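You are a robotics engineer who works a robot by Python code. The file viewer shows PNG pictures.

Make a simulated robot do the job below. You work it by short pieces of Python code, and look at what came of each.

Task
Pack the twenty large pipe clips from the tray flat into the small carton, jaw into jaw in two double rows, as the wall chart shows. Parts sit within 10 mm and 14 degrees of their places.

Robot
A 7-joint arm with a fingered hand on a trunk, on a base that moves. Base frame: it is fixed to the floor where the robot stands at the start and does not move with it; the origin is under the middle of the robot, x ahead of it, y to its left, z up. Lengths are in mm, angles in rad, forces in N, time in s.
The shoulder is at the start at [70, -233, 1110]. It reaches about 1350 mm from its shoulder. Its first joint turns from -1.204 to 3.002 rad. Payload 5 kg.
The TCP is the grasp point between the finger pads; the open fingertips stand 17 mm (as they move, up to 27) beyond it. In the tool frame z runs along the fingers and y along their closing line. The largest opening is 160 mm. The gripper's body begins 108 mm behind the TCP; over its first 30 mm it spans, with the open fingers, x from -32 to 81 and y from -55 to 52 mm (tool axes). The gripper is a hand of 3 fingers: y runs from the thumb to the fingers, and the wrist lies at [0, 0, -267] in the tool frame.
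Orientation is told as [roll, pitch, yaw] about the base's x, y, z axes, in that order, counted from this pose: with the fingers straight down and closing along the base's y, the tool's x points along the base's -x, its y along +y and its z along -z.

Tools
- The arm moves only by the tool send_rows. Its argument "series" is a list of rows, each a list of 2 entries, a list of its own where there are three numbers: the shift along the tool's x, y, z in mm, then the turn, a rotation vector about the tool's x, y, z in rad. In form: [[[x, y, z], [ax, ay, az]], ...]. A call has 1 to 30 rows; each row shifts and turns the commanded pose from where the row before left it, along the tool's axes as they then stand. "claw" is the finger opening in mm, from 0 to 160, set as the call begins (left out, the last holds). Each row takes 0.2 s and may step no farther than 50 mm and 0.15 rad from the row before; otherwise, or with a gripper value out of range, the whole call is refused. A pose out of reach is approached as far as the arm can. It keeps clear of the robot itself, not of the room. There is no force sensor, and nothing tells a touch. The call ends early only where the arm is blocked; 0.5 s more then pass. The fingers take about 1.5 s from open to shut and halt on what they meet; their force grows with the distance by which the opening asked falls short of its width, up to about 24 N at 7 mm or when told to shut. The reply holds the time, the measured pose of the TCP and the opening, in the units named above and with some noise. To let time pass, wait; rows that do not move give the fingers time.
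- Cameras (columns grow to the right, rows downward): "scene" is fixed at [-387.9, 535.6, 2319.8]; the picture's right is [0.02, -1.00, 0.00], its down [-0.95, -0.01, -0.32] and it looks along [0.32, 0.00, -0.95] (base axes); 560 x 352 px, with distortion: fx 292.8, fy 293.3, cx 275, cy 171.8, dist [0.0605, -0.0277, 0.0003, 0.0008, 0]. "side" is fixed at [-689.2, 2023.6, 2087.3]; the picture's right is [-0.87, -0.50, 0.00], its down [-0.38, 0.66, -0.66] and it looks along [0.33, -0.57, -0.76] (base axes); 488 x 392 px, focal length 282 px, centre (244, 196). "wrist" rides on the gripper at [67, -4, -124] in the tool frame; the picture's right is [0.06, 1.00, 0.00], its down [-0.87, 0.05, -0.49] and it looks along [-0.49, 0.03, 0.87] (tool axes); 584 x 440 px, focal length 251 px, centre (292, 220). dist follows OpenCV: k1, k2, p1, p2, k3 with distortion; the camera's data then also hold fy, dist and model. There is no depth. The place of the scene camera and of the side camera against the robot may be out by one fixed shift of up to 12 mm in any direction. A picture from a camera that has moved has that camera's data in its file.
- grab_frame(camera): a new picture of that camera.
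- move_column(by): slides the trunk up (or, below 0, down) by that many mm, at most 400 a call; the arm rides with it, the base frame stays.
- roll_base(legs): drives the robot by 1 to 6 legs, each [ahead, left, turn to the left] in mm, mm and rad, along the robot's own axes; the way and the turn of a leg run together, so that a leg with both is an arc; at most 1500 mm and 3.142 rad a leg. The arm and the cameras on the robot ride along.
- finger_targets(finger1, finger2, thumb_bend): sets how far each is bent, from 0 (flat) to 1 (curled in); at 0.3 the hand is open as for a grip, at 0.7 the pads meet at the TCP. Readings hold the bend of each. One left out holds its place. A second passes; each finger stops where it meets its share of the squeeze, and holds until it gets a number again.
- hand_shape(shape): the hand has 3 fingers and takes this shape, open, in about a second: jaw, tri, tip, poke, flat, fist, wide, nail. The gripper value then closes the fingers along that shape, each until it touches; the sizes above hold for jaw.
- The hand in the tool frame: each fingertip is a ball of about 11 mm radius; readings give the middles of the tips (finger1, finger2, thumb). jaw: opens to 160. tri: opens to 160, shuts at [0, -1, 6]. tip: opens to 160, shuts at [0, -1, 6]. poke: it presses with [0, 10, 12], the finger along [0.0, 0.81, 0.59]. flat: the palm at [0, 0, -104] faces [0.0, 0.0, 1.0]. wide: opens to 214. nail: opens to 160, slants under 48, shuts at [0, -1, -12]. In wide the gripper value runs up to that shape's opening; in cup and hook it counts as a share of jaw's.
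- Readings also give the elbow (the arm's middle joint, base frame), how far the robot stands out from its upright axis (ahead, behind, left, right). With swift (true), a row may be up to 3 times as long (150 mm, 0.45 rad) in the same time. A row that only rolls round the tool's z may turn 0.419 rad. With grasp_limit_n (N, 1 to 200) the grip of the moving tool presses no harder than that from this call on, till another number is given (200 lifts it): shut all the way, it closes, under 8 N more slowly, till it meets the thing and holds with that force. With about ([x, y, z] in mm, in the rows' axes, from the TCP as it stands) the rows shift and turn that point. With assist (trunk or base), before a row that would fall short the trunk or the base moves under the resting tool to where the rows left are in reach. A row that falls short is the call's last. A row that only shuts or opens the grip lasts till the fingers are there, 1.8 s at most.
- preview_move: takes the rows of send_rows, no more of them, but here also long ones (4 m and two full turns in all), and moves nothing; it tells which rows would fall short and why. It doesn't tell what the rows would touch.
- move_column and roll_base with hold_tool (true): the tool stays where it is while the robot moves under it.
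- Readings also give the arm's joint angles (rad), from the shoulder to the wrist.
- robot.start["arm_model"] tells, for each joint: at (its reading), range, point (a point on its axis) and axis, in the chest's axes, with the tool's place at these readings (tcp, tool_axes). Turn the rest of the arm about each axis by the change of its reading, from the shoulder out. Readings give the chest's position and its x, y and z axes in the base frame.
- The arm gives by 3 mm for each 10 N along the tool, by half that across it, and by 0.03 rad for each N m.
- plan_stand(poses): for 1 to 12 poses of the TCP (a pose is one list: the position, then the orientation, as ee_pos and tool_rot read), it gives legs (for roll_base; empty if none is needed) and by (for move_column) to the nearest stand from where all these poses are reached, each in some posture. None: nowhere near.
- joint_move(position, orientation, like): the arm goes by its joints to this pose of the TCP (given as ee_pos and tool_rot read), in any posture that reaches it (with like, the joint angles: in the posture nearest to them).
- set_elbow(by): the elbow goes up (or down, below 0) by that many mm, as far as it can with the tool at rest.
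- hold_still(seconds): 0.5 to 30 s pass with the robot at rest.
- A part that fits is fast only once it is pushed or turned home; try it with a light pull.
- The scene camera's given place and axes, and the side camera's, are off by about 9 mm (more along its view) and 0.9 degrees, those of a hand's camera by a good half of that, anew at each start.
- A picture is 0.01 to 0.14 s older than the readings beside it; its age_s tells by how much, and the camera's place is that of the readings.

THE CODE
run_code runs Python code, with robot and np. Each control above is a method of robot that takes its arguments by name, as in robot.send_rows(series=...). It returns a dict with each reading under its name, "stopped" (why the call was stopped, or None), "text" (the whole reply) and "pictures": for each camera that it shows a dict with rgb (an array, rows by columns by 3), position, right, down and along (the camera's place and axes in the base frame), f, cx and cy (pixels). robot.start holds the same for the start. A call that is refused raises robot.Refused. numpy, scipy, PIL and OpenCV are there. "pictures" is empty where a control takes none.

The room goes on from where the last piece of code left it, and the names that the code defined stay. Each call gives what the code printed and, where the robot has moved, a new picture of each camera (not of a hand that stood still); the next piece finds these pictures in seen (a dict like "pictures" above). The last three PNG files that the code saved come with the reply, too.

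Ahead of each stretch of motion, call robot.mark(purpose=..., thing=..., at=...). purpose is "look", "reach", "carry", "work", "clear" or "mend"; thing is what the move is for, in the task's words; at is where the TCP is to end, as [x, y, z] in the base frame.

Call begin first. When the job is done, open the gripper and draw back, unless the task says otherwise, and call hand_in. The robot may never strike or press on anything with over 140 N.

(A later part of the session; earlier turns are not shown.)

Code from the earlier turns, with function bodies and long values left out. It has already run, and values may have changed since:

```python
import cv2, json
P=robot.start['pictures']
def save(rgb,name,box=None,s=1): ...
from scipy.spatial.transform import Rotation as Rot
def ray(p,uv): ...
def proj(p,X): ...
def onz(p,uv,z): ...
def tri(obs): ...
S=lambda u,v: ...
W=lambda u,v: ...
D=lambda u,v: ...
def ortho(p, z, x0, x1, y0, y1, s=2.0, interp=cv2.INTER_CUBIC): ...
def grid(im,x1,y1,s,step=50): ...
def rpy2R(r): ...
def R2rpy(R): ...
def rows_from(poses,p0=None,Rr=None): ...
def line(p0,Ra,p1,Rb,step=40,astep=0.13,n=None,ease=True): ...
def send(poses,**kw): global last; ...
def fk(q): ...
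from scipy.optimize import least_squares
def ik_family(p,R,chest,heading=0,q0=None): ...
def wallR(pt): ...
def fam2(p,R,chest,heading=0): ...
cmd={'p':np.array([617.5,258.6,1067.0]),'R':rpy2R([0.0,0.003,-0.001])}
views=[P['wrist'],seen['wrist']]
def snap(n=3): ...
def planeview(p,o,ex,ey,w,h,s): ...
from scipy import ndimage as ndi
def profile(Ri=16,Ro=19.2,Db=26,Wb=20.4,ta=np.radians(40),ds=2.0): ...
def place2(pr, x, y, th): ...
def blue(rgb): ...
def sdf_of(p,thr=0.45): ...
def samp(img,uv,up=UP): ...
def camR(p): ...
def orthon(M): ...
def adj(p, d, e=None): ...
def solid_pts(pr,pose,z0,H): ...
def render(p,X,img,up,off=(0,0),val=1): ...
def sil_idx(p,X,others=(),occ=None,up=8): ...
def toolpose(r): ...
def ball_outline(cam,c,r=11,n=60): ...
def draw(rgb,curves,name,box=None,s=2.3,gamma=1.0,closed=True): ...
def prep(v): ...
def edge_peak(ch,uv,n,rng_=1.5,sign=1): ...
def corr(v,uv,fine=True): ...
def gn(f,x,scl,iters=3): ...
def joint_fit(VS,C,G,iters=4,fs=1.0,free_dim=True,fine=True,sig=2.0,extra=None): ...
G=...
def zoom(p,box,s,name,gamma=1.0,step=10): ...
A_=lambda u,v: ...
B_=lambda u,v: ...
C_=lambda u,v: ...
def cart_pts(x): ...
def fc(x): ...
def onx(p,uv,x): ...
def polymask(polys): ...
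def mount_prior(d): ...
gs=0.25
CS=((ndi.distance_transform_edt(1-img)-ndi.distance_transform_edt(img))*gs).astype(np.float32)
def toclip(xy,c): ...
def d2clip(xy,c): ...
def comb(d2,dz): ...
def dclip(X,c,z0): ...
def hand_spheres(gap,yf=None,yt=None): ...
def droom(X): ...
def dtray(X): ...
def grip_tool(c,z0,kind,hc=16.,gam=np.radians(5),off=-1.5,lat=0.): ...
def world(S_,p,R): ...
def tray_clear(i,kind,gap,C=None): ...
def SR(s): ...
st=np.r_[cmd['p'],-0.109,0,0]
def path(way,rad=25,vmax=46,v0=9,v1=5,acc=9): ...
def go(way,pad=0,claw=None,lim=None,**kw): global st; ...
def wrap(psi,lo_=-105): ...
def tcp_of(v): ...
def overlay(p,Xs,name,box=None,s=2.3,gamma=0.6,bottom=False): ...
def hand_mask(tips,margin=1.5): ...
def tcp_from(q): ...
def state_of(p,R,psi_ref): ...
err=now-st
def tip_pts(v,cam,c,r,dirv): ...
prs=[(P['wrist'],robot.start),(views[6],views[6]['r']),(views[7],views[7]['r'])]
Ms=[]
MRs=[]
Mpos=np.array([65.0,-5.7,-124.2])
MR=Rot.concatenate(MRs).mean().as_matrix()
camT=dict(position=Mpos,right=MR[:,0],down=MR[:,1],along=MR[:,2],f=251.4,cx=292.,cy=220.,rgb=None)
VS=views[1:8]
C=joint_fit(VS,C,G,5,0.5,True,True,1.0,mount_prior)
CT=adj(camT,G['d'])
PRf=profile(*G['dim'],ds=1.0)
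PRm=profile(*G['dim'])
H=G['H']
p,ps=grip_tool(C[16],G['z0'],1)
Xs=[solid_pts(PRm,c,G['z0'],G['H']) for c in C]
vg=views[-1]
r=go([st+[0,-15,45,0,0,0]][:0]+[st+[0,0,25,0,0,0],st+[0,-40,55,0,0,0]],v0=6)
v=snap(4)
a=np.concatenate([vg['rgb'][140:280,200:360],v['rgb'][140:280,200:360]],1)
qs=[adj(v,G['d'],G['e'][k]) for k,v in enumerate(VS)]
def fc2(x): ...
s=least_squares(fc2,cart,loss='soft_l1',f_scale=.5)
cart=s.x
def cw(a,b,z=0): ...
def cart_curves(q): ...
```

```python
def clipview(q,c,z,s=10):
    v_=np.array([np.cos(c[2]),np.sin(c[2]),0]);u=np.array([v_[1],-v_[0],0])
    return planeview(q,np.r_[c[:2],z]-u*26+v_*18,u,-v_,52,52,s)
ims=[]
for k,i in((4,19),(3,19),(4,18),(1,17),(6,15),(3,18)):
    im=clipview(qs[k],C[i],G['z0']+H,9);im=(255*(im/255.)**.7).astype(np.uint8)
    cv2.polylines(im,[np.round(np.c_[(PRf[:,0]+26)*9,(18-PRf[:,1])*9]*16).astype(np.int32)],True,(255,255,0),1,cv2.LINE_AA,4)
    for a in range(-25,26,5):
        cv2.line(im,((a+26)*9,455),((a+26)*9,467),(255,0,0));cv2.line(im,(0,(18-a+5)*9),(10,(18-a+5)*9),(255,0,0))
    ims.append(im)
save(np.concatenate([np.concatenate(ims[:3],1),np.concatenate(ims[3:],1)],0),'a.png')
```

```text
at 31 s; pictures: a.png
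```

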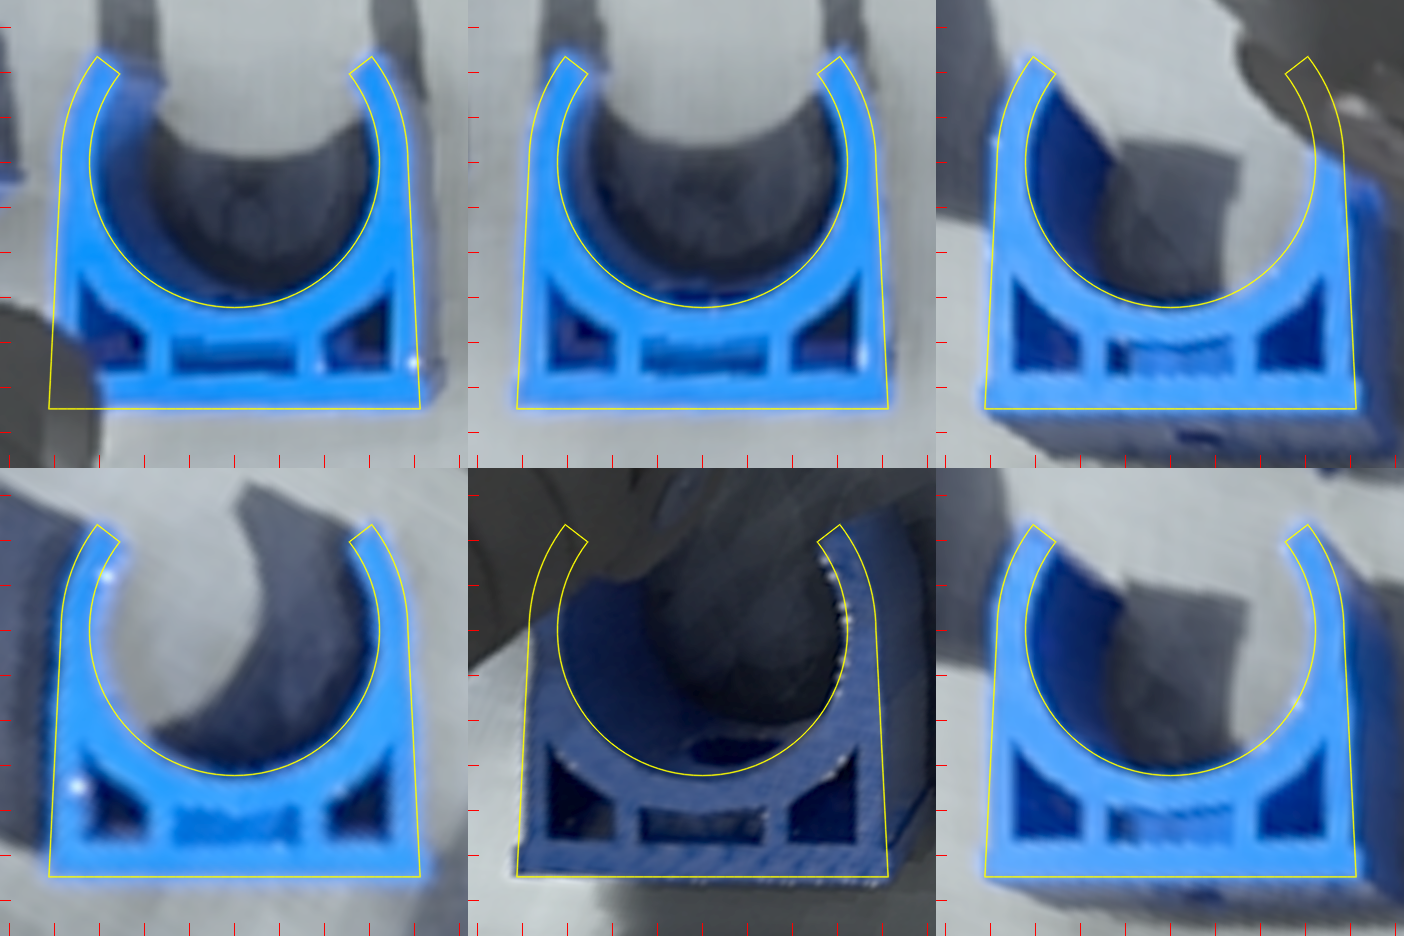

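```python
print(onx(CT,[244.3,204.3],12).round(1),onx(CT,[235.1,203.9],12).round(1),onx(CT,[190+838/5-.5,120+306/5-.5],25).round(1),onx(CT,[190+900/5-.5,120+311/5-.5],25).round(1),onx(CT,[209.7,203.5],12).round(1),onx(CT,[384,183.7],25).round(1))
def hand_mask(tips,margin=0.5):
    tips=np.array(tips);cq=CT;m=np.zeros((440,584),np.uint8)
    def fill(P_): cv2.fillConvexPoly(m,cv2.convexHull(np.round(P_).astype(np.int32)),1)
    def cap(a,b,r0,r1): fill(np.concatenate([ball_outline(cq,c,r+margin,24) for c,r in((a,r0),(b,r1))]))
    def cyl(c,r,h):
        t=np.linspace(0,2*np.pi,24);fill(np.concatenate([proj(cq,c+np.c_[0*t+s*(h+margin),(r+margin)*np.cos(t),(r+margin)*np.sin(t)]) for s in(-1,1)]))
    for k in(0,1):
        T=tips[k];g=2*(T[1]-11);sf=np.radians(47-0.1*g);Hb=T+26*np.array([0,np.sin(sf),-np.cos(sf)]);M=np.array([T[0],47+g*.22,-52])
        cap(T,Hb,10,10);cyl(Hb,10.5,10.3);cap(Hb,M,10.5,12);cyl(M,12,12.5);cap(M,[T[0],44,-100],12.5,13)
    T=tips[2]+[0,.6,0];g=-2*(T[1]+12);s_=np.radians(28-0.14*g);Hb=T+26*np.array([0,-np.sin(s_),-np.cos(s_)]);M=np.array([0,-49-g*.28,-57])
    cap(T,Hb,11.3,11.5);cyl(Hb,12,12.3);cap(Hb,M,12.3,13.5);cyl(M,13,16);cap(M,[0,-42,-100],15,16)
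    m[422:]=1
    return m.astype(np.float32)
def poly_pts(poly,ds=1.0):
    out=[];poly=np.array(poly,float)
    for a,b in zip(poly,np.roll(poly,-1,0)):
        n=max(1,int(np.linalg.norm(b-a)/ds));t=(np.arange(n)+.5)/n;d=(b-a)/np.linalg.norm(b-a)
        out.append(np.c_[a+(b-a)*t[:,None],np.tile([d[1],-d[0]],(n,1))])
    return np.concatenate(out)
outl=poly_pts(PRf,0.9)   # normals point out of the material (counter-clockwise outline)
pk=[(17.2,-23.3),(9.9,-23.3),(9.9,-19.6),(14,-16.6),(17.45,-12.4)]
pkR=poly_pts(pk);pkL=pkR*[-1,1,-1,1]
TOP=np.r_[outl,pkR,pkL]
def Tch(v):
    if 'T' not in v:
        r=np.asarray(v['rgb'],np.float32);v['T']=ndi.spline_filter(np.log(np.maximum(r[...,2]-0.6*r[...,0],-12)+32),3)
        v['Lg']=ndi.spline_filter(np.log(r[...,:2].mean(2)+15),3)
    return v['T']
def ss(img,uv): return ndi.map_coordinates(img,[uv[...,1],uv[...,0]],order=3,mode='nearest',prefilter=False)
def clipT(c,z0):  # 4x4 clip->world
    v_=np.array([np.cos(c[2]),np.sin(c[2]),0]);T=np.eye(4);T[:3,0]=[v_[1],-v_[0],0];T[:3,1]=v_;T[:3,3]=[c[0],c[1],z0];return T
def T2c(T): return np.array([T[0,3],T[1,3],np.arctan2(T[1,1],T[0,1])])
def mk(p,R): T=np.eye(4);T[:3,:3]=R;T[:3,3]=p;return T
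def ap(T,X): return X@T[:3,:3].T+T[:3,3]
def dT(x,piv=np.array([0,-10,17.])):
    R=Rot.from_rotvec(x[3:]).as_matrix();return mk(x[:3]+piv-R@piv,R)
def solid(T): 
    n=len(PRm);return ap(T,np.concatenate([np.c_[PRm,np.full(n,z)] for z in(H,0,H*.33,H*.66)]))
def clip_edges(q,T,occ,bottom=True,others=()):
    X=np.c_[TOP[:,:2],np.full(len(TOP),H)];N=np.c_[TOP[:,2:],np.zeros(len(TOP))]
    if bottom:
        Xb=np.c_[outl[:,:2],np.zeros(len(outl))];Nb=np.c_[outl[:,2:],np.zeros(len(outl))]
        cam=ap(np.linalg.inv(T),q['position'][None])[0];dv=cam-Xb;ok=(dv*Nb).sum(1)/np.linalg.norm(dv,axis=1)>0.1
        for t in np.linspace(.15,1,6):
            Y=Xb+dv*(t*H/dv[:,2:]);ok&=ndi.map_coordinates(CS,[(Y[:,1]+90)/gs,(Y[:,0]+90)/gs],order=1)>0.2
        X=np.r_[X,Xb[ok]];N=np.r_[N,Nb[ok]]
    uv=proj(q,ap(T,X));ok=(uv[:,0]>3)&(uv[:,0]<580)&(uv[:,1]>3)&(uv[:,1]<436)&((ap(T,X)-q['position'])@q['along']>20)
    ok&=samp(occ,uv,1)<.5
    return X[ok],N[ok]
def normals2(q,Xw,Nw,up=np.array([0,0,1.])):
    uv=proj(q,Xw);t=proj(q,Xw+np.cross(up,Nw)*.3)-uv;n=np.c_[t[:,1],-t[:,0]];n/=np.linalg.norm(n,axis=1)[:,None]+1e-12
    n*=np.sign(((proj(q,Xw+Nw*.3)-uv)*n).sum(1))[:,None];return uv,n
def find_edge(img,uv,n,rg,k=0.35):
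    # falling edge along n
    ts=np.arange(-rg-.7,rg+.71,0.1);val=ss(img,uv[:,None,:]+ts[None,:,None]*n[:,None,:]);d=val[:,:-14]-val[:,14:];tt=ts[7:-7]
    j=(d*np.exp(-.5*(tt/(rg*1.3))**2)).argmax(1);i=np.arange(len(j))
    for _ in range(4):
        jp=np.minimum(j+1,d.shape[1]-1);jm=np.maximum(j-1,0);j=np.where(d[i,jp]>d[i,j],jp,np.where(d[i,jm]>d[i,j],jm,j))
    w=np.clip(d[i,j]/k,0,1)*(j>0)*(j<d.shape[1]-1);return uv+n*tt[j][:,None],w
def clip_score(v,q,T,X,N):
    uv,n=normals2(q,ap(T,X),N@T[:3,:3].T,T[:3,2]);img=Tch(v);return np.tanh((ss(img,uv-n*.9)-ss(img,uv+n*.9))/.5).mean()
def fit_clip(v,q,T,occ,sig=(3,3,.05,.002,.002,.15),search=3.,bottom=True,asearch=0.12):
    sig=np.array(sig,float);T0=T;X,N=clip_edges(q,T,occ,bottom);x=np.zeros(6)
    if len(X)<12: return T,0,0
    if search:
        best=-9
        for a in np.arange(-asearch,asearch+.001,.04):
            Ta=T0@dT(np.array([0,0,0,0,0,a]));uv,n=normals2(q,ap(Ta,X),N@Ta[:3,:3].T,Ta[:3,2])
            du=proj(q,ap(Ta,X)+T0[:3,0])-uv;dv=proj(q,ap(Ta,X)+T0[:3,1])-uv;g=np.arange(-search,search+.01,.6);A,B=[m.ravel() for m in np.meshgrid(g,g)]
            U=uv+A[:,None,None]*du+B[:,None,None]*dv;sc=np.tanh((ss(Tch(v),U-n*.9)-ss(Tch(v),U+n*.9))/.5).mean(1)-.002*(A*A+B*B)/search-.5*a*a
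            if sc.max()>best: best=sc.max();x=np.array([A[sc.argmax()],B[sc.argmax()],0,0,0,a])
    for rg in(1.6,1.2,1.0,1.0):
        T=T0@dT(x);X,N=clip_edges(q,T,occ,bottom)
        if len(X)<12: return T0,0,0
        uv,n=normals2(q,ap(T,X),N@T[:3,:3].T,T[:3,2]);t,w=find_edge(Tch(v),uv,n,rg);w=w/np.sqrt(1+(((uv-t)*n).sum(1)/.6)**2)
        x,J=gn(lambda x:np.r_[w*((proj(q,ap(T0@dT(x),X))-t)*n).sum(1)/.8,x/sig],x,np.array([1,1,1,.03,.03,.03]),2)
    T=T0@dT(x);return T,clip_score(v,q,T,X,N),len(X)
def clip_curves(q,T,col=(255,255,0),bottom=False):
    out=[(proj(q,ap(T,np.c_[P_,np.full(len(P_),H)])),col) for P_ in(PRm,np.array(pk),np.array(pk)*[-1,1])]
    if bottom: out.append((proj(q,ap(T,np.c_[PRm,np.zeros(len(PRm))])),(255,120,0)))
    return out
def localize(v,Ts,carton=False,prior=(.8,.003),e0=None):
    e=np.zeros(6) if e0 is None else e0;sg=np.r_[[prior[0]]*3,[prior[1]]*3];Tch(v)
    for it,rg in enumerate((3.,2.2,1.5,1.0,1.0)):
        q=adj(v,G['d'],e);Xa=[];ta=[];na=[];wa=[]
        for T in Ts:
            X,N=clip_edges(q,T,v['occ'],False)
            if len(X)<10: continue
            Xw=ap(T,X);uv,n=normals2(q,Xw,N@T[:3,:3].T);t,w=find_edge(v['T'],uv,n,min(rg,2.2));Xa.append(Xw);ta.append(t);na.append(n);wa.append(w*.5)
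        if carton:
            Xw,Nw=cart_edges();uv,n=normals2(q,Xw,Nw)
            ok=(uv[:,0]>4)&(uv[:,0]<579)&(uv[:,1]>4)&(uv[:,1]<420)&((Xw-q['position'])@q['along']>20)&(samp(v['occ2'],uv,1)<.5)
            t,w=find_edge(v['Lg'],uv[ok],n[ok],rg,.15);Xa.append(Xw[ok]);ta.append(t);na.append(n[ok]);wa.append(w)
        Xa,ta,na,wa=map(np.concatenate,(Xa,ta,na,wa));wa=wa/np.sqrt(1+(((proj(q,Xa)-ta)*na).sum(1)/(rg*.5))**2)
        f=lambda e:np.r_[wa*((proj(adj(v,G['d'],e),Xa)-ta)*na).sum(1)/1.0,e/sg]
        e,J=gn(f,e,np.array([1,1,1,.003,.003,.003]),1)
    v['e']=e;v['q']=adj(v,G['d'],e);v['rms']=np.sqrt((f(e)[:-6]**2).sum()/(wa**2).sum());v['nw']=wa.sum();return v['q']
def cart_edges():
    L,Wd,t,zf,zr,bl,bd,bh,m=cart[3:];l,w=L/2,Wd/2
    o=poly_pts([(-w-t,-l-t),(w+t,-l-t),(w+t,l+t),(-w-t,l+t)],2.);i=poly_pts([(-w,-l),(w,-l),(w,l),(-w,l)],2.)*[1,1,-1,-1]
    E=np.r_[o,i];return cw(E[:,0],E[:,1],zr),cw(E[:,2],E[:,3],0)-cw(0,0,0)
def look(r,n=4):
    v=snap(n);v['r']=r;v['occ']=hand_mask(r['fingertips']);v['occ2']=hand_mask(r['fingertips'],2.5);views.append(v);return v
vg=views[8];vg['occ']=hand_mask(vg['r']['fingertips'])
TC=[clipT(c,G['z0']) for c in C]
q=localize(vg,[TC[j] for j in range(20) if j!=16]);print(vg['e'],vg['rms'])
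Tg,sc,n=fit_clip(vg,q,TC[16],vg['occ']);print(T2c(Tg)-C[16],sc,n)
Tool=mk(*tcp_from(q));Th=np.linalg.inv(Tool)@Tg;print(Th.round(3))
v=views[9];v['occ']=hand_mask(v['r']['fingertips']);Th2,sc,n=fit_clip(v,CT,Th,v['occ'],(1,1,.5,.015,.015,.03),1.2,True,.04);print(Th2.round(3),sc,n)
cs,_=cv2.findContours(vg['occ'].astype(np.uint8),cv2.RETR_LIST,cv2.CHAIN_APPROX_NONE)
draw(vg['rgb'],clip_curves(CT,Th,bottom=True)+[(c[:,0].astype(float),(255,0,0)) for c in cs],'a.png',(120,140,460,340),4,0.5)
draw(v['rgb'],clip_curves(CT,Th2,bottom=True),'b.png',(210,150,340,270),7,0.6)
```

```text
[ 12.  -24.3 -16.7] [ 12.  -28.6 -16.9] [ 25.   28.9 -10.1] [ 25.   34.9 -10.4] [ 12.  -40.2 -18.1] [ 25.   41.4 -11.8]
[ 0.73005504 -0.94150554 -0.31319577  0.00103436  0.00146927 -0.00049423] 0.38822355519279605
[ 0.32707743  1.63261701 -0.06266372] 0.41016995120075617 95
[[ -0.145   0.989   0.005   1.408]
 [  0.989   0.145  -0.003 -16.327]
 [ -0.003   0.004  -1.     21.55 ]
 [  0.      0.      0.      1.   ]]
[[ -0.135   0.991   0.006   1.021]
 [  0.991   0.135   0.    -16.667]
 [ -0.      0.006  -1.     21.455]
 [  0.      0.      0.      1.   ]] 0.3256341322780255 91
at 31 s; pictures: a.png, b.png
```

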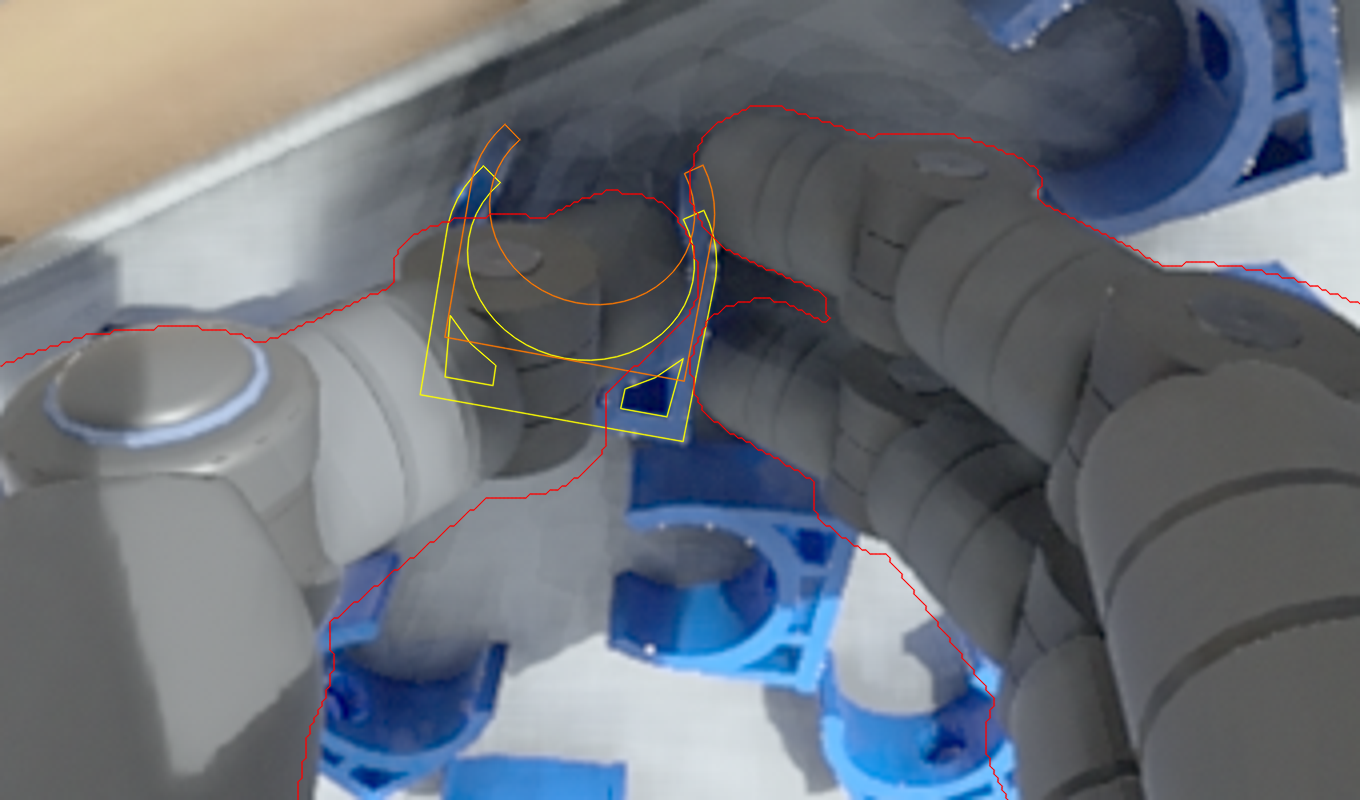

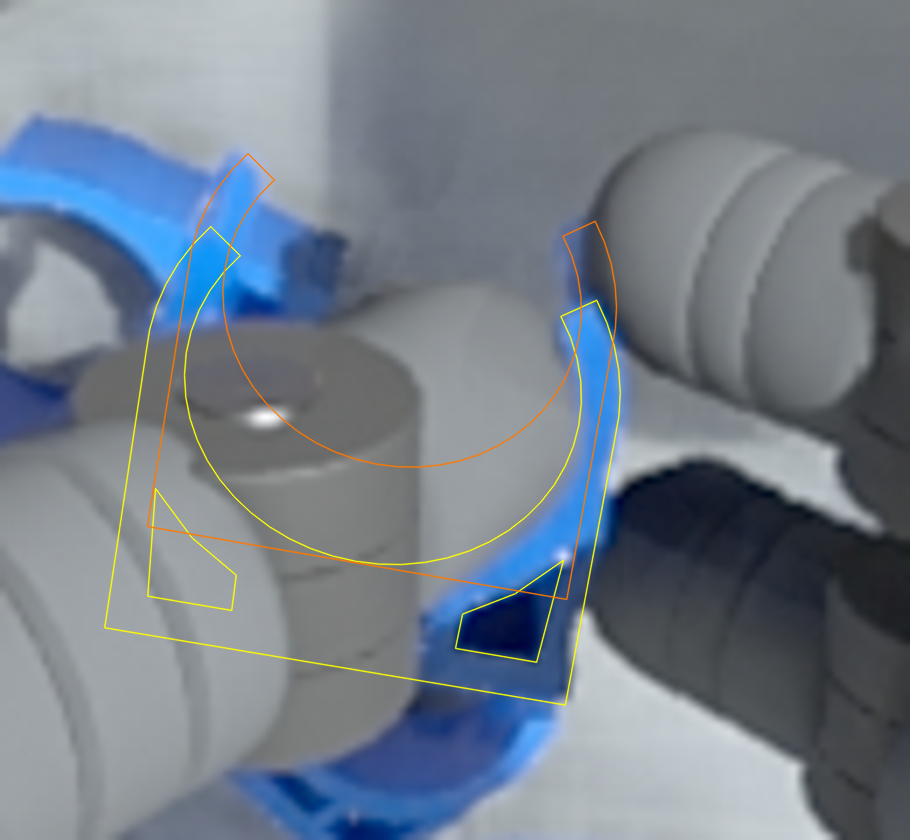

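```python
Th=Th2
ZF=762.0
bR=[97.4,54.1,10.8,-32.5,-75.8]
def slot(row,k,da=0,db=0):
    a={1:27.3,2:28.9,3:-27.9,4:-27.3}[row];b=bR[k] if row in(1,3) else -bR[4-k]   # k=0 is the left end
    return np.r_[cw(a+da,b+db)[:2],cart[2]+(np.pi if row in(1,3) else 0)]
def tool_state(c,zb,Th,ref):
    T=clipT(c,zb)@np.linalg.inv(Th);return state_of(T[:3,3],T[:3,:3],ref)
def incart(c):
    d=c[:2]-cart[:2];cs_,sn=np.cos(cart[2]),np.sin(cart[2]);return np.round([d@[cs_,sn],d@[-sn,cs_],(np.degrees(c[2]-cart[2])+90)%180-90],1)
def dcart(X):
    d=X[:,:2]-cart[:2];cs_,sn=np.cos(cart[2]),np.sin(cart[2]);a=d@[cs_,sn];b=d@[-sn,cs_]
    L,Wd,t,zf,zr,bl,bd,bh,m=cart[3:];l,w=L/2,Wd/2
    ins=np.minimum(w-abs(a),l-abs(b));D_=comb(np.abs(ins+t/2)-t/2,X[:,2]-zr)
    for a0,b0 in((-m-bd,-l),(w-2*m-bd,-l),(m,l-bl),(-w+2*m,l-bl)):
        D_=np.minimum(D_,comb(comb(abs(a-a0-bd/2)-bd/2,abs(b-b0-bl/2)-bl/2),X[:,2]-(zf+bh)))
    return D_
RT,RF=11.6,10.0
placed={}
def hand_clear(s,gap):
    S_=hand_spheres(gap);X=world(S_,s[:3],SR(s))
    return dict(room=round((droom(X)-S_[:,3]).min(),1),cart=round((dcart(X)-S_[:,3]).min(),1),clips=round(min([99]+[(dclip(X,c,ZF)-S_[:,3]).min() for c in placed.values()]),1))
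s_fin=tool_state(slot(1,4),ZF+.3,Th,0);print(s_fin,hand_clear(s_fin,0),hand_clear(s_fin,8))
hov=tool_state(slot(1,4,-7,4),ZF+9,Th,0)
robot.mark(purpose='carry',thing='pipe clip',at=s_fin[:3].tolist())
top=hov.copy();top[2]=838
r=go([top,hov])
v=look(r);q=localize(v,[],True,(1.5,.003));print(v['e'],v['rms'],v['nw'])
Th,sc,n=fit_clip(v,CT,Th,v['occ'],(1,1,.5,.015,.015,.03),1.2,True,.04);print(Th.round(3),sc,n)
Tw=mk(*tcp_from(q))@Th;print('held',incart(T2c(Tw)),Tw[2,3]-ZF,'err',state_of(*tcp_from(q),st[3])-st)
draw(v['rgb'],clip_curves(CT,Th,bottom=True)+cart_curves(q),'a.png',(100,20,500,300),3.4,0.6)
```

```text
[ 602.89994885 -427.2285323   783.75490044    0.02804265    0.00023748    0.00618582] {'room': np.float64(50.3), 'cart': np.float64(6.1), 'clips': 99} {'room': np.float64(48.5), 'cart': np.float64(6.6), 'clips': 99}
t 35.3 pos [598.9, -421.7, 793.1] err [2.5 0.8 0.6] [-0.    -0.     0.002] gap 0.1 stop None
   tips [[14.6, 8.7, 6.2], [-14.9, 10.0, 5.8], [0.2, -11.2, 5.1]] q [1.62, 1.36, -2.11, 1.36, -1.09, 0.1, -0.0] elbow clr 156
[ 1.0753263  -0.67986223  0.4865358  -0.00002645  0.00221408  0.00151049] 0.3048141216563352 286.419671563872
[[ -0.173   0.985   0.014   1.086]
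 [  0.985   0.173   0.002 -16.051]
 [ -0.001   0.014  -1.     21.176]
 [  0.      0.      0.      1.   ]] 0.5939171115175107 89
held [ 23.  -72.2  -2. ] 10.286776768409254 err [ 2.73614427 -1.19748197  0.95899862  0.00289436 -0.00288439  0.00236374]
at 35 s; pictures: scene, wrist, side, a.png
```

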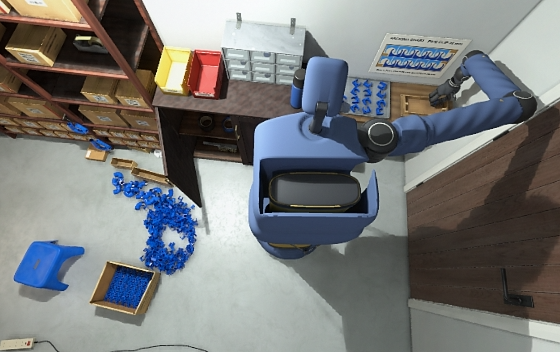

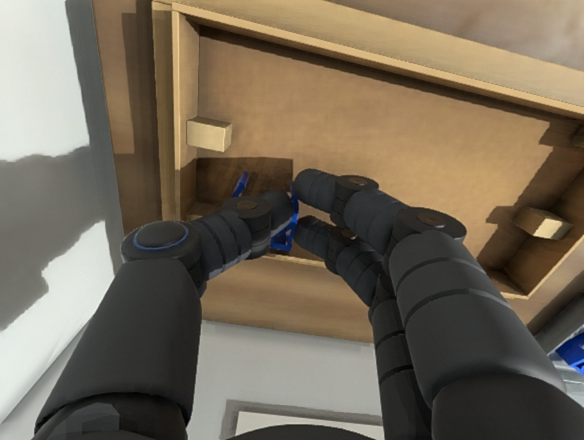

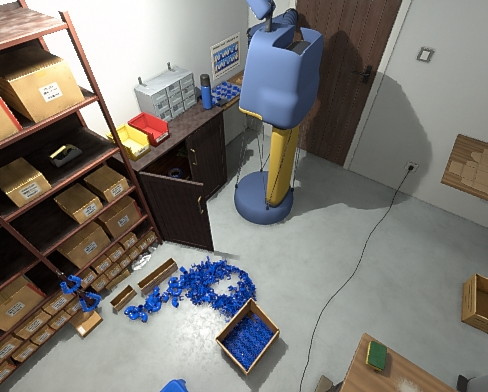

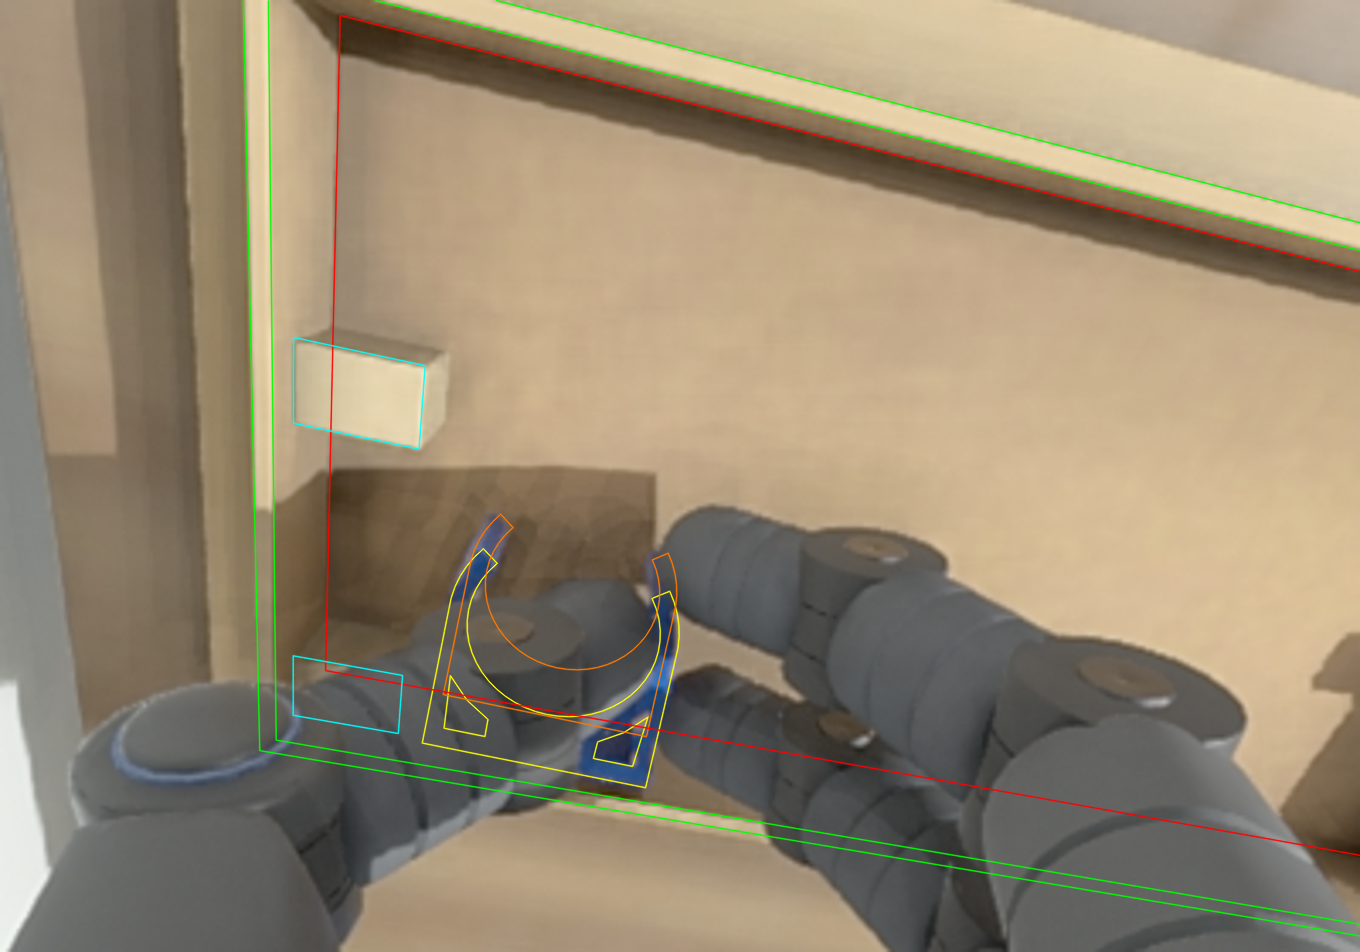

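```python
def flat(Th,k=0.0):
    # keep a share k of the in-hand tilt
    z=Th[:3,2];ax=np.cross(z,[0,0,-1.]);R=Rot.from_rotvec(ax*(1-k)).as_matrix();pv=ap(Th,np.array([[0,-10,H]]))[0]
    return mk(pv-R@pv,R)@Th
def check(r,name='a.png',box=(100,20,500,300),s=3.4,hold=True):
    global Th,err,Tw
    v=look(r);q=localize(v,[clipT(c,ZF) for c in placed.values()],True,(1.5,.003));err=state_of(*tcp_from(q),st[3])-st
    cur=cart_curves(q)
    for c in placed.values(): cur+=clip_curves(q,clipT(c,ZF),(255,0,255))[:1]
    print('   loc e',v['e'].round(3),'rms %.2f nw %.0f'%(v['rms'],v['nw']),'err',err.round(3))
    if hold:
        Th,sc,n=fit_clip(v,CT,flat(Th,.5),v['occ'],(1,1,.5,.015,.015,.03),1.2,True,.04)
        Tw=mk(*tcp_from(q))@Th;print('   held',incart(T2c(Tw)),'z %.1f'%(Tw[2,3]-ZF),'in hand',Th[:3,3].round(1),'tilt',Th[:2,2].round(3),'score %.2f n %d'%(sc,n))
        cur+=clip_curves(CT,Th,bottom=True)
    draw(v['rgb'],cur,name,box,s,0.6);return v
err=state_of(*tcp_from(q),st[3])-st
s_fin=tool_state(slot(1,4),ZF+.3,flat(Th),0)-err*[1,1,1,1,0,0]
r=go([s_fin+[0,0,4,0,0,0],s_fin],v0=4,v1=3,acc=4)
v=check(r)
```

```text
t 36.1 pos [601.3, -424.9, 783.6] err [1.6 1.7 1.2] [ 0.003 -0.001  0.004] gap 0.1 stop None
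   tips [[14.6, 8.7, 6.2], [-14.9, 10.0, 5.8], [0.2, -11.2, 5.1]] q [1.6, 1.35, -2.12, 1.34, -1.07, 0.11, -0.05] elbow clr 157
   loc e [-0.455 -0.797  0.205 -0.001  0.001 -0.001] rms 0.16 nw 194 err [-0.271 -0.221  1.904  0.006 -0.001  0.005]
   held [ 24.7 -74.8  -0.8] z 1.2 in hand [  0.7 -15.8  21.1] tilt [0.007 0.006] score 0.47 n 86
at 36 s; pictures: scene, wrist, side, a.png
```

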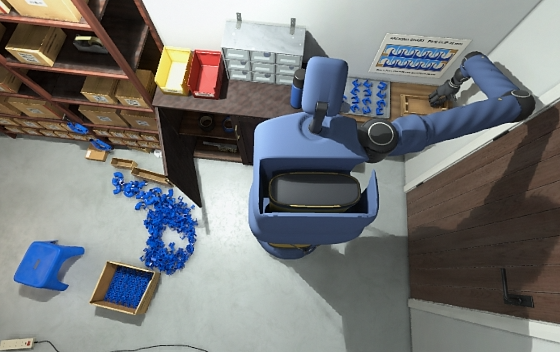

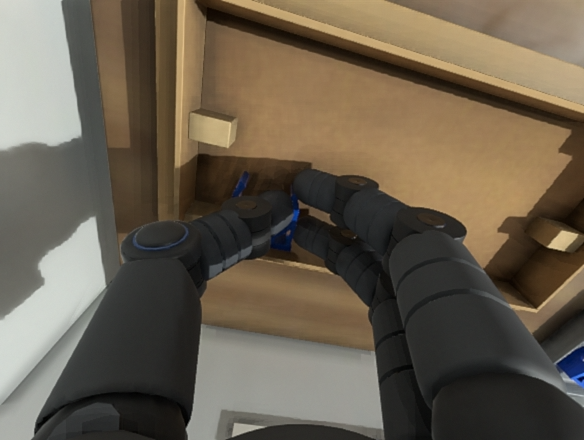

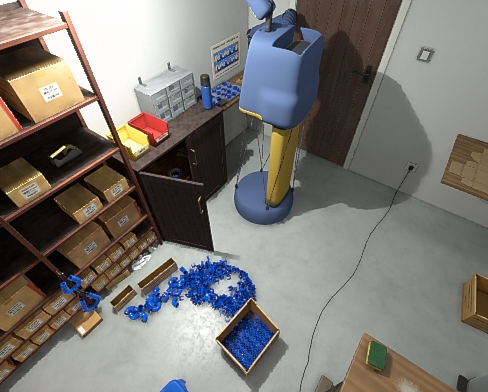

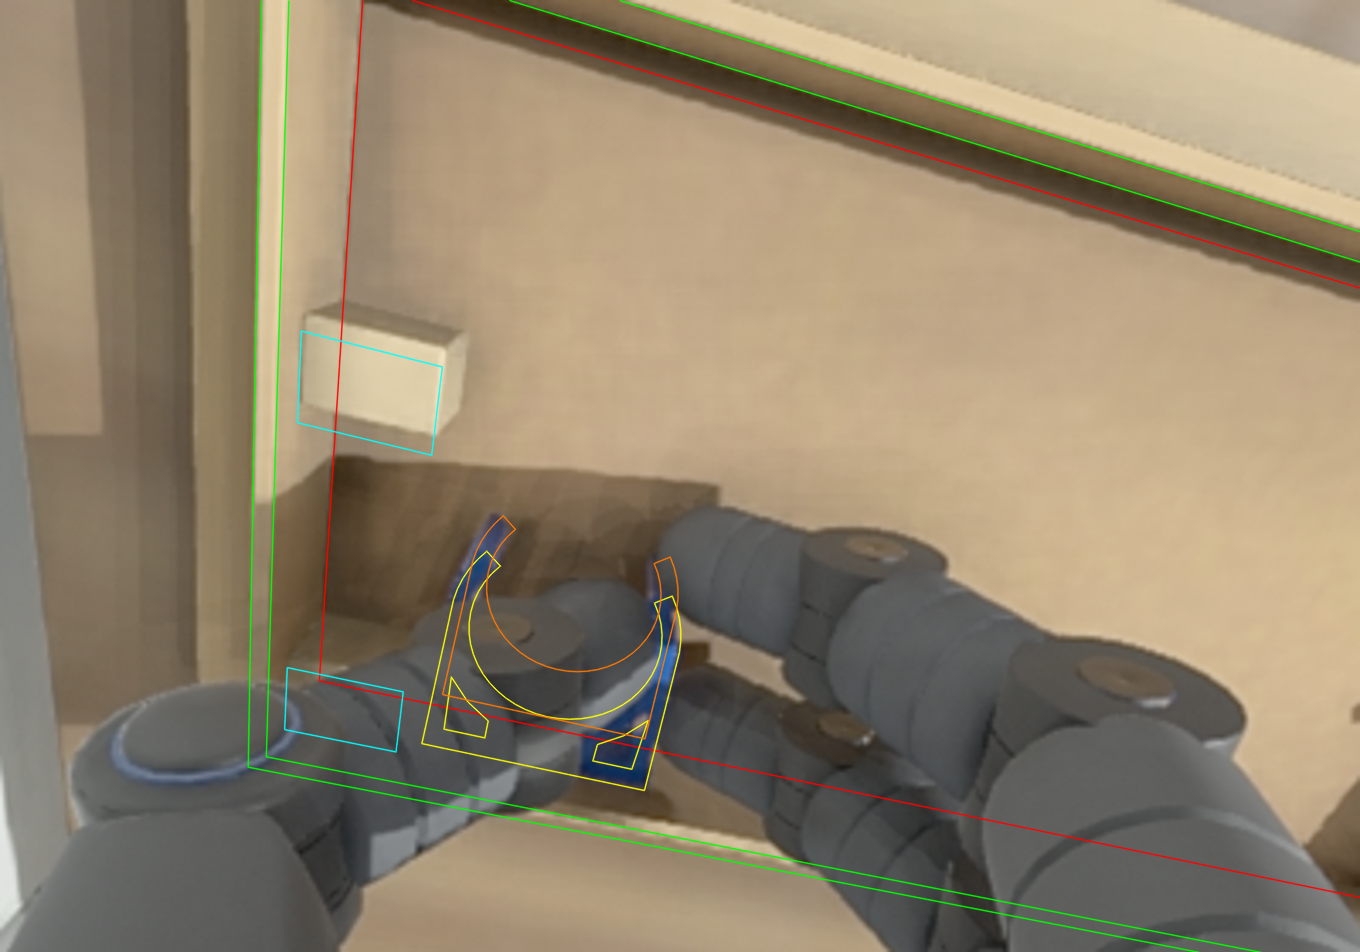

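```python
def cart_edges():
    L,Wd,t,zf,zr,bl,bd,bh,m=cart[3:];l,w=L/2,Wd/2
    o=poly_pts([(-w-t,-l-t),(w+t,-l-t),(w+t,l+t),(-w-t,l+t)],2.);i=poly_pts([(-w,-l),(w,-l),(w,l),(-w,l)],2.)*[1,1,-1,-1]
    E=np.r_[o,i];Z=np.full(len(E),zr)
    for a0,b0 in((-m-bd,-l),(w-2*m-bd,-l),(m,l-bl),(-w+2*m,l-bl)):
        B=poly_pts([(a0,b0),(a0+bd,b0),(a0+bd,b0+bl),(a0,b0+bl)],1.);B=B[(abs(B[:,1])<l-7)&(abs(B[:,0])<w-3)]
        E=np.r_[E,B];Z=np.r_[Z,np.full(len(B),zf+bh)]
    return cw(E[:,0],E[:,1],Z),cw(E[:,2],E[:,3],0)-cw(0,0,0)
def loc_pts(v,q,Ts,carton):
    out=[]
    for T in Ts:
        X,N=clip_edges(q,T,v['occ'],False)
        if len(X)>=10: out.append((ap(T,X),N@T[:3,:3].T,'T',.35,.5))
    if carton:
        Xw,Nw=cart_edges();uv=proj(q,Xw)
        ok=(uv[:,0]>8)&(uv[:,0]<575)&(uv[:,1]>8)&(uv[:,1]<420)&((Xw-q['position'])@q['along']>20)&(samp(v['occ2'],uv,1)<.5)
        if ok.sum()>5: out.append((Xw[ok],Nw[ok],'Lg',.15,1.))
    return out
def localize(v,Ts,carton=False,prior=(1.2,.003),rng_=4.5):
    e=np.zeros(6);sg=np.r_[[prior[0]]*3,[prior[1]]*3];Tch(v);q=adj(v,G['d'],e)
    g=np.arange(-rng_,rng_+.01,.5);A,B=[m.ravel() for m in np.meshgrid(g,g)];sc=np.zeros(len(A));tot=0
    for Xw,Nw,ch,k,wt in loc_pts(v,q,Ts,carton):
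        if ch=='T': Xw,Nw,wt=Xw[::3],Nw[::3],wt*3
        uv,n=normals2(q,Xw,Nw);du=proj(q,Xw-[1,0,0])-uv;dv=proj(q,Xw-[0,1,0])-uv;U=uv+A[:,None,None]*du+B[:,None,None]*dv
        sc+=wt*np.tanh((ss(v[ch],U-n*1.1)-ss(v[ch],U+n*1.1))/k).sum(1);tot+=wt*len(Xw)
    sc=sc/tot-.002*(A*A+B*B);e[:2]=A[sc.argmax()],B[sc.argmax()];v['coarse']=sc.max()
    for it,rg in enumerate((2.,1.5,1.0,1.0)):
        q=adj(v,G['d'],e);Xa=[];ta=[];na=[];wa=[]
        for Xw,Nw,ch,k,wt in loc_pts(v,q,Ts,carton):
            uv,n=normals2(q,Xw,Nw);t,w=find_edge(v[ch],uv,n,rg,k);Xa.append(Xw);ta.append(t);na.append(n);wa.append(w*wt)
        Xa,ta,na,wa=map(np.concatenate,(Xa,ta,na,wa));wa=wa/np.sqrt(1+(((proj(q,Xa)-ta)*na).sum(1)/(rg*.5))**2)
        f=lambda e:np.r_[wa*((proj(adj(v,G['d'],e),Xa)-ta)*na).sum(1)/1.0,e/sg]
        e,J=gn(f,e,np.array([1,1,1,.003,.003,.003]),1)
    v['e']=e;v['q']=adj(v,G['d'],e);v['rms']=np.sqrt((f(e)[:-6]**2).sum()/(wa**2).sum());v['nw']=wa.sum();return v['q']
for vv in views[-2:]:
    q=localize(vv,[],True,(1.5,.003));print(vv['e'].round(4),vv['rms'],vv['nw'],vv['coarse'],tcp_from(q)[0],tcp_of(vv)[0],vv['r']['ee_pos'])
v=check(r)
```

```text
[ 0.951  -0.9116  0.3123  0.0011  0.0016  0.001 ] 0.30976408761202123 339.0033924565099 0.923691628457906 [ 599.06585104 -423.83091274  793.28965103] [ 598.31545374 -423.11482527  793.07224261] [598.9, -421.7, 793.1]
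[ 2.3597 -1.6396 -0.2595  0.0012  0.0003 -0.0018] 0.32664063660756104 279.83336116505734 0.8689642541231407 [ 602.44046583 -427.41464814  783.9177919 ] [ 600.09961984 -425.80973668  784.18448212] [601.3, -424.9, 783.6]
   loc e [ 2.358 -1.637 -0.26   0.001  0.    -0.002] rms 0.33 nw 280 err [ 2.695 -0.773  1.542  0.006  0.002  0.004]
   held [ 27.2 -75.3  -0.7] z 1.3 in hand [  1.3 -16.   20.6] tilt [0.013 0.003] score 0.53 n 90
at 36 s; pictures: a.png
```

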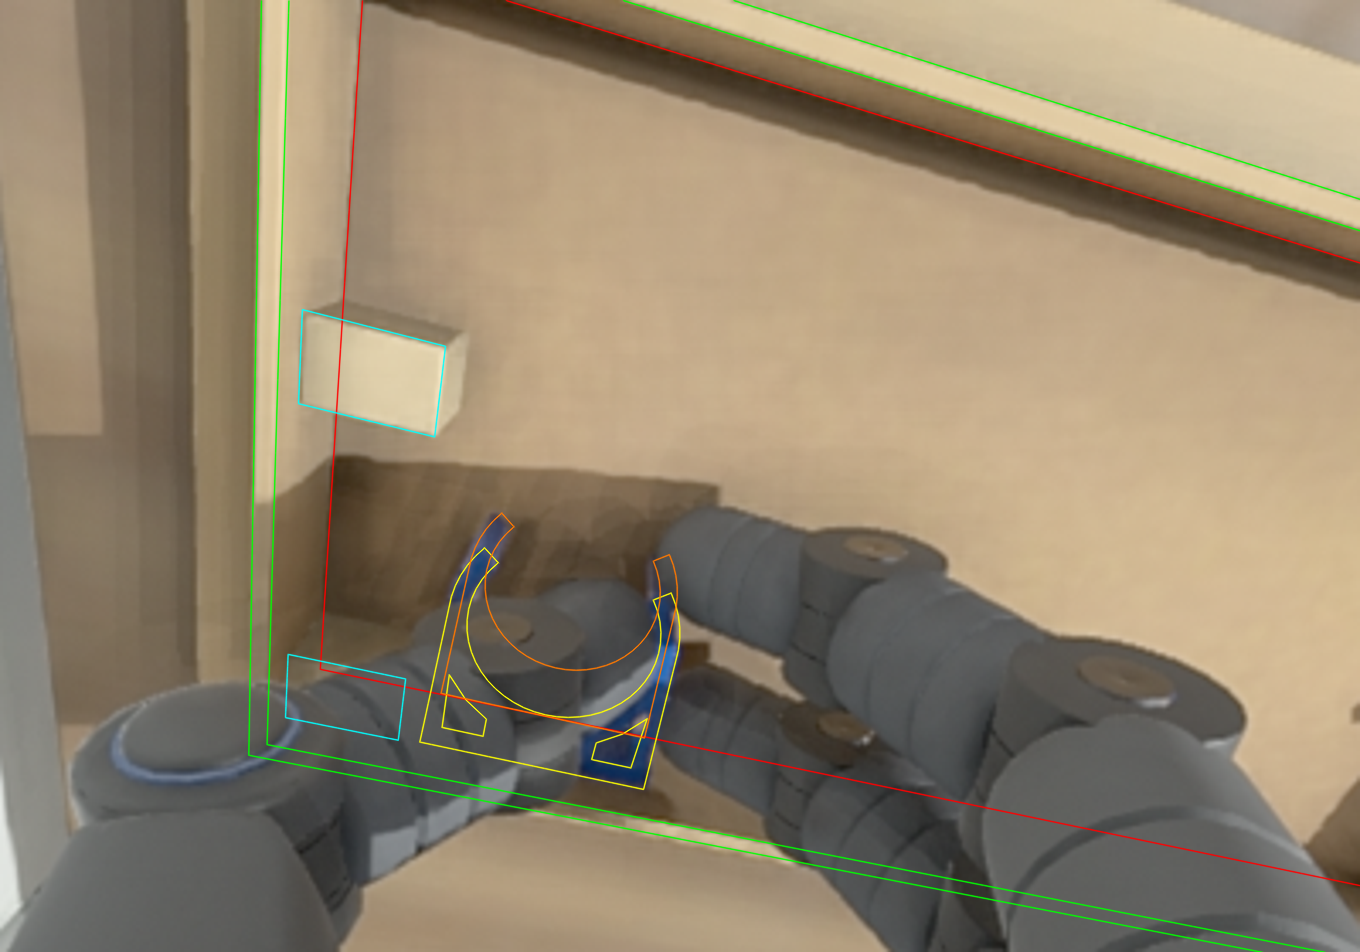

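```python
robot.mark(purpose='clear',thing='pipe clip',at=st[:3].tolist())
r=go([],pad=1,claw=10)
def after(r,key,guess,name='a.png',box=(100,20,500,300),s=3.4):
    global err
    v=look(r);q=localize(v,[clipT(c,ZF) for c in placed.values()],True,(1.5,.003));err=state_of(*tcp_from(q),st[3])-st
    T,sc,n=fit_clip(v,q,clipT(guess,ZF),v['occ'],(2,2,1,.03,.03,.1),2.4,True,.08)
    print('   free fit: z %.1f'%(T[2,3]-ZF),'tilt',T[:2,2].round(3),'score %.2f'%sc)
    T,sc,n=fit_clip(v,q,clipT(T2c(T),ZF),v['occ'],search=1.2,asearch=.04)
    placed[key]=T2c(T);print('   placed',key,incart(placed[key]),'score %.2f n %d'%(sc,n))
    cur=cart_curves(q)+clip_curves(q,T,bottom=True)
    for k,c in placed.items():
        if k!=key: cur+=clip_curves(q,clipT(c,ZF),(255,0,255))[:1]
    draw(v['rgb'],cur,name,box,s,0.6);return v
v=after(r,(1,4),T2c(Tw));gone={16}
```

```text
t 37.2 pos [601.2, -424.7, 781.5] err [ 1.5  1.9 -0.9] [ 0.003 -0.001  0.004] gap 9.5 stop None
   tips [[15.6, 14.2, 5.8], [-14.2, 15.4, 5.6], [0.2, -16.5, 4.8]] q [1.6, 1.35, -2.12, 1.34, -1.06, 0.11, -0.04] elbow clr 157
   free fit: z 1.4 tilt [0.009 0.001] score 0.60
   placed (1, 4) [ 27.6 -76.1   1.3] score 0.59 n 152
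at 37 s; pictures: scene, wrist, side, a.png
```

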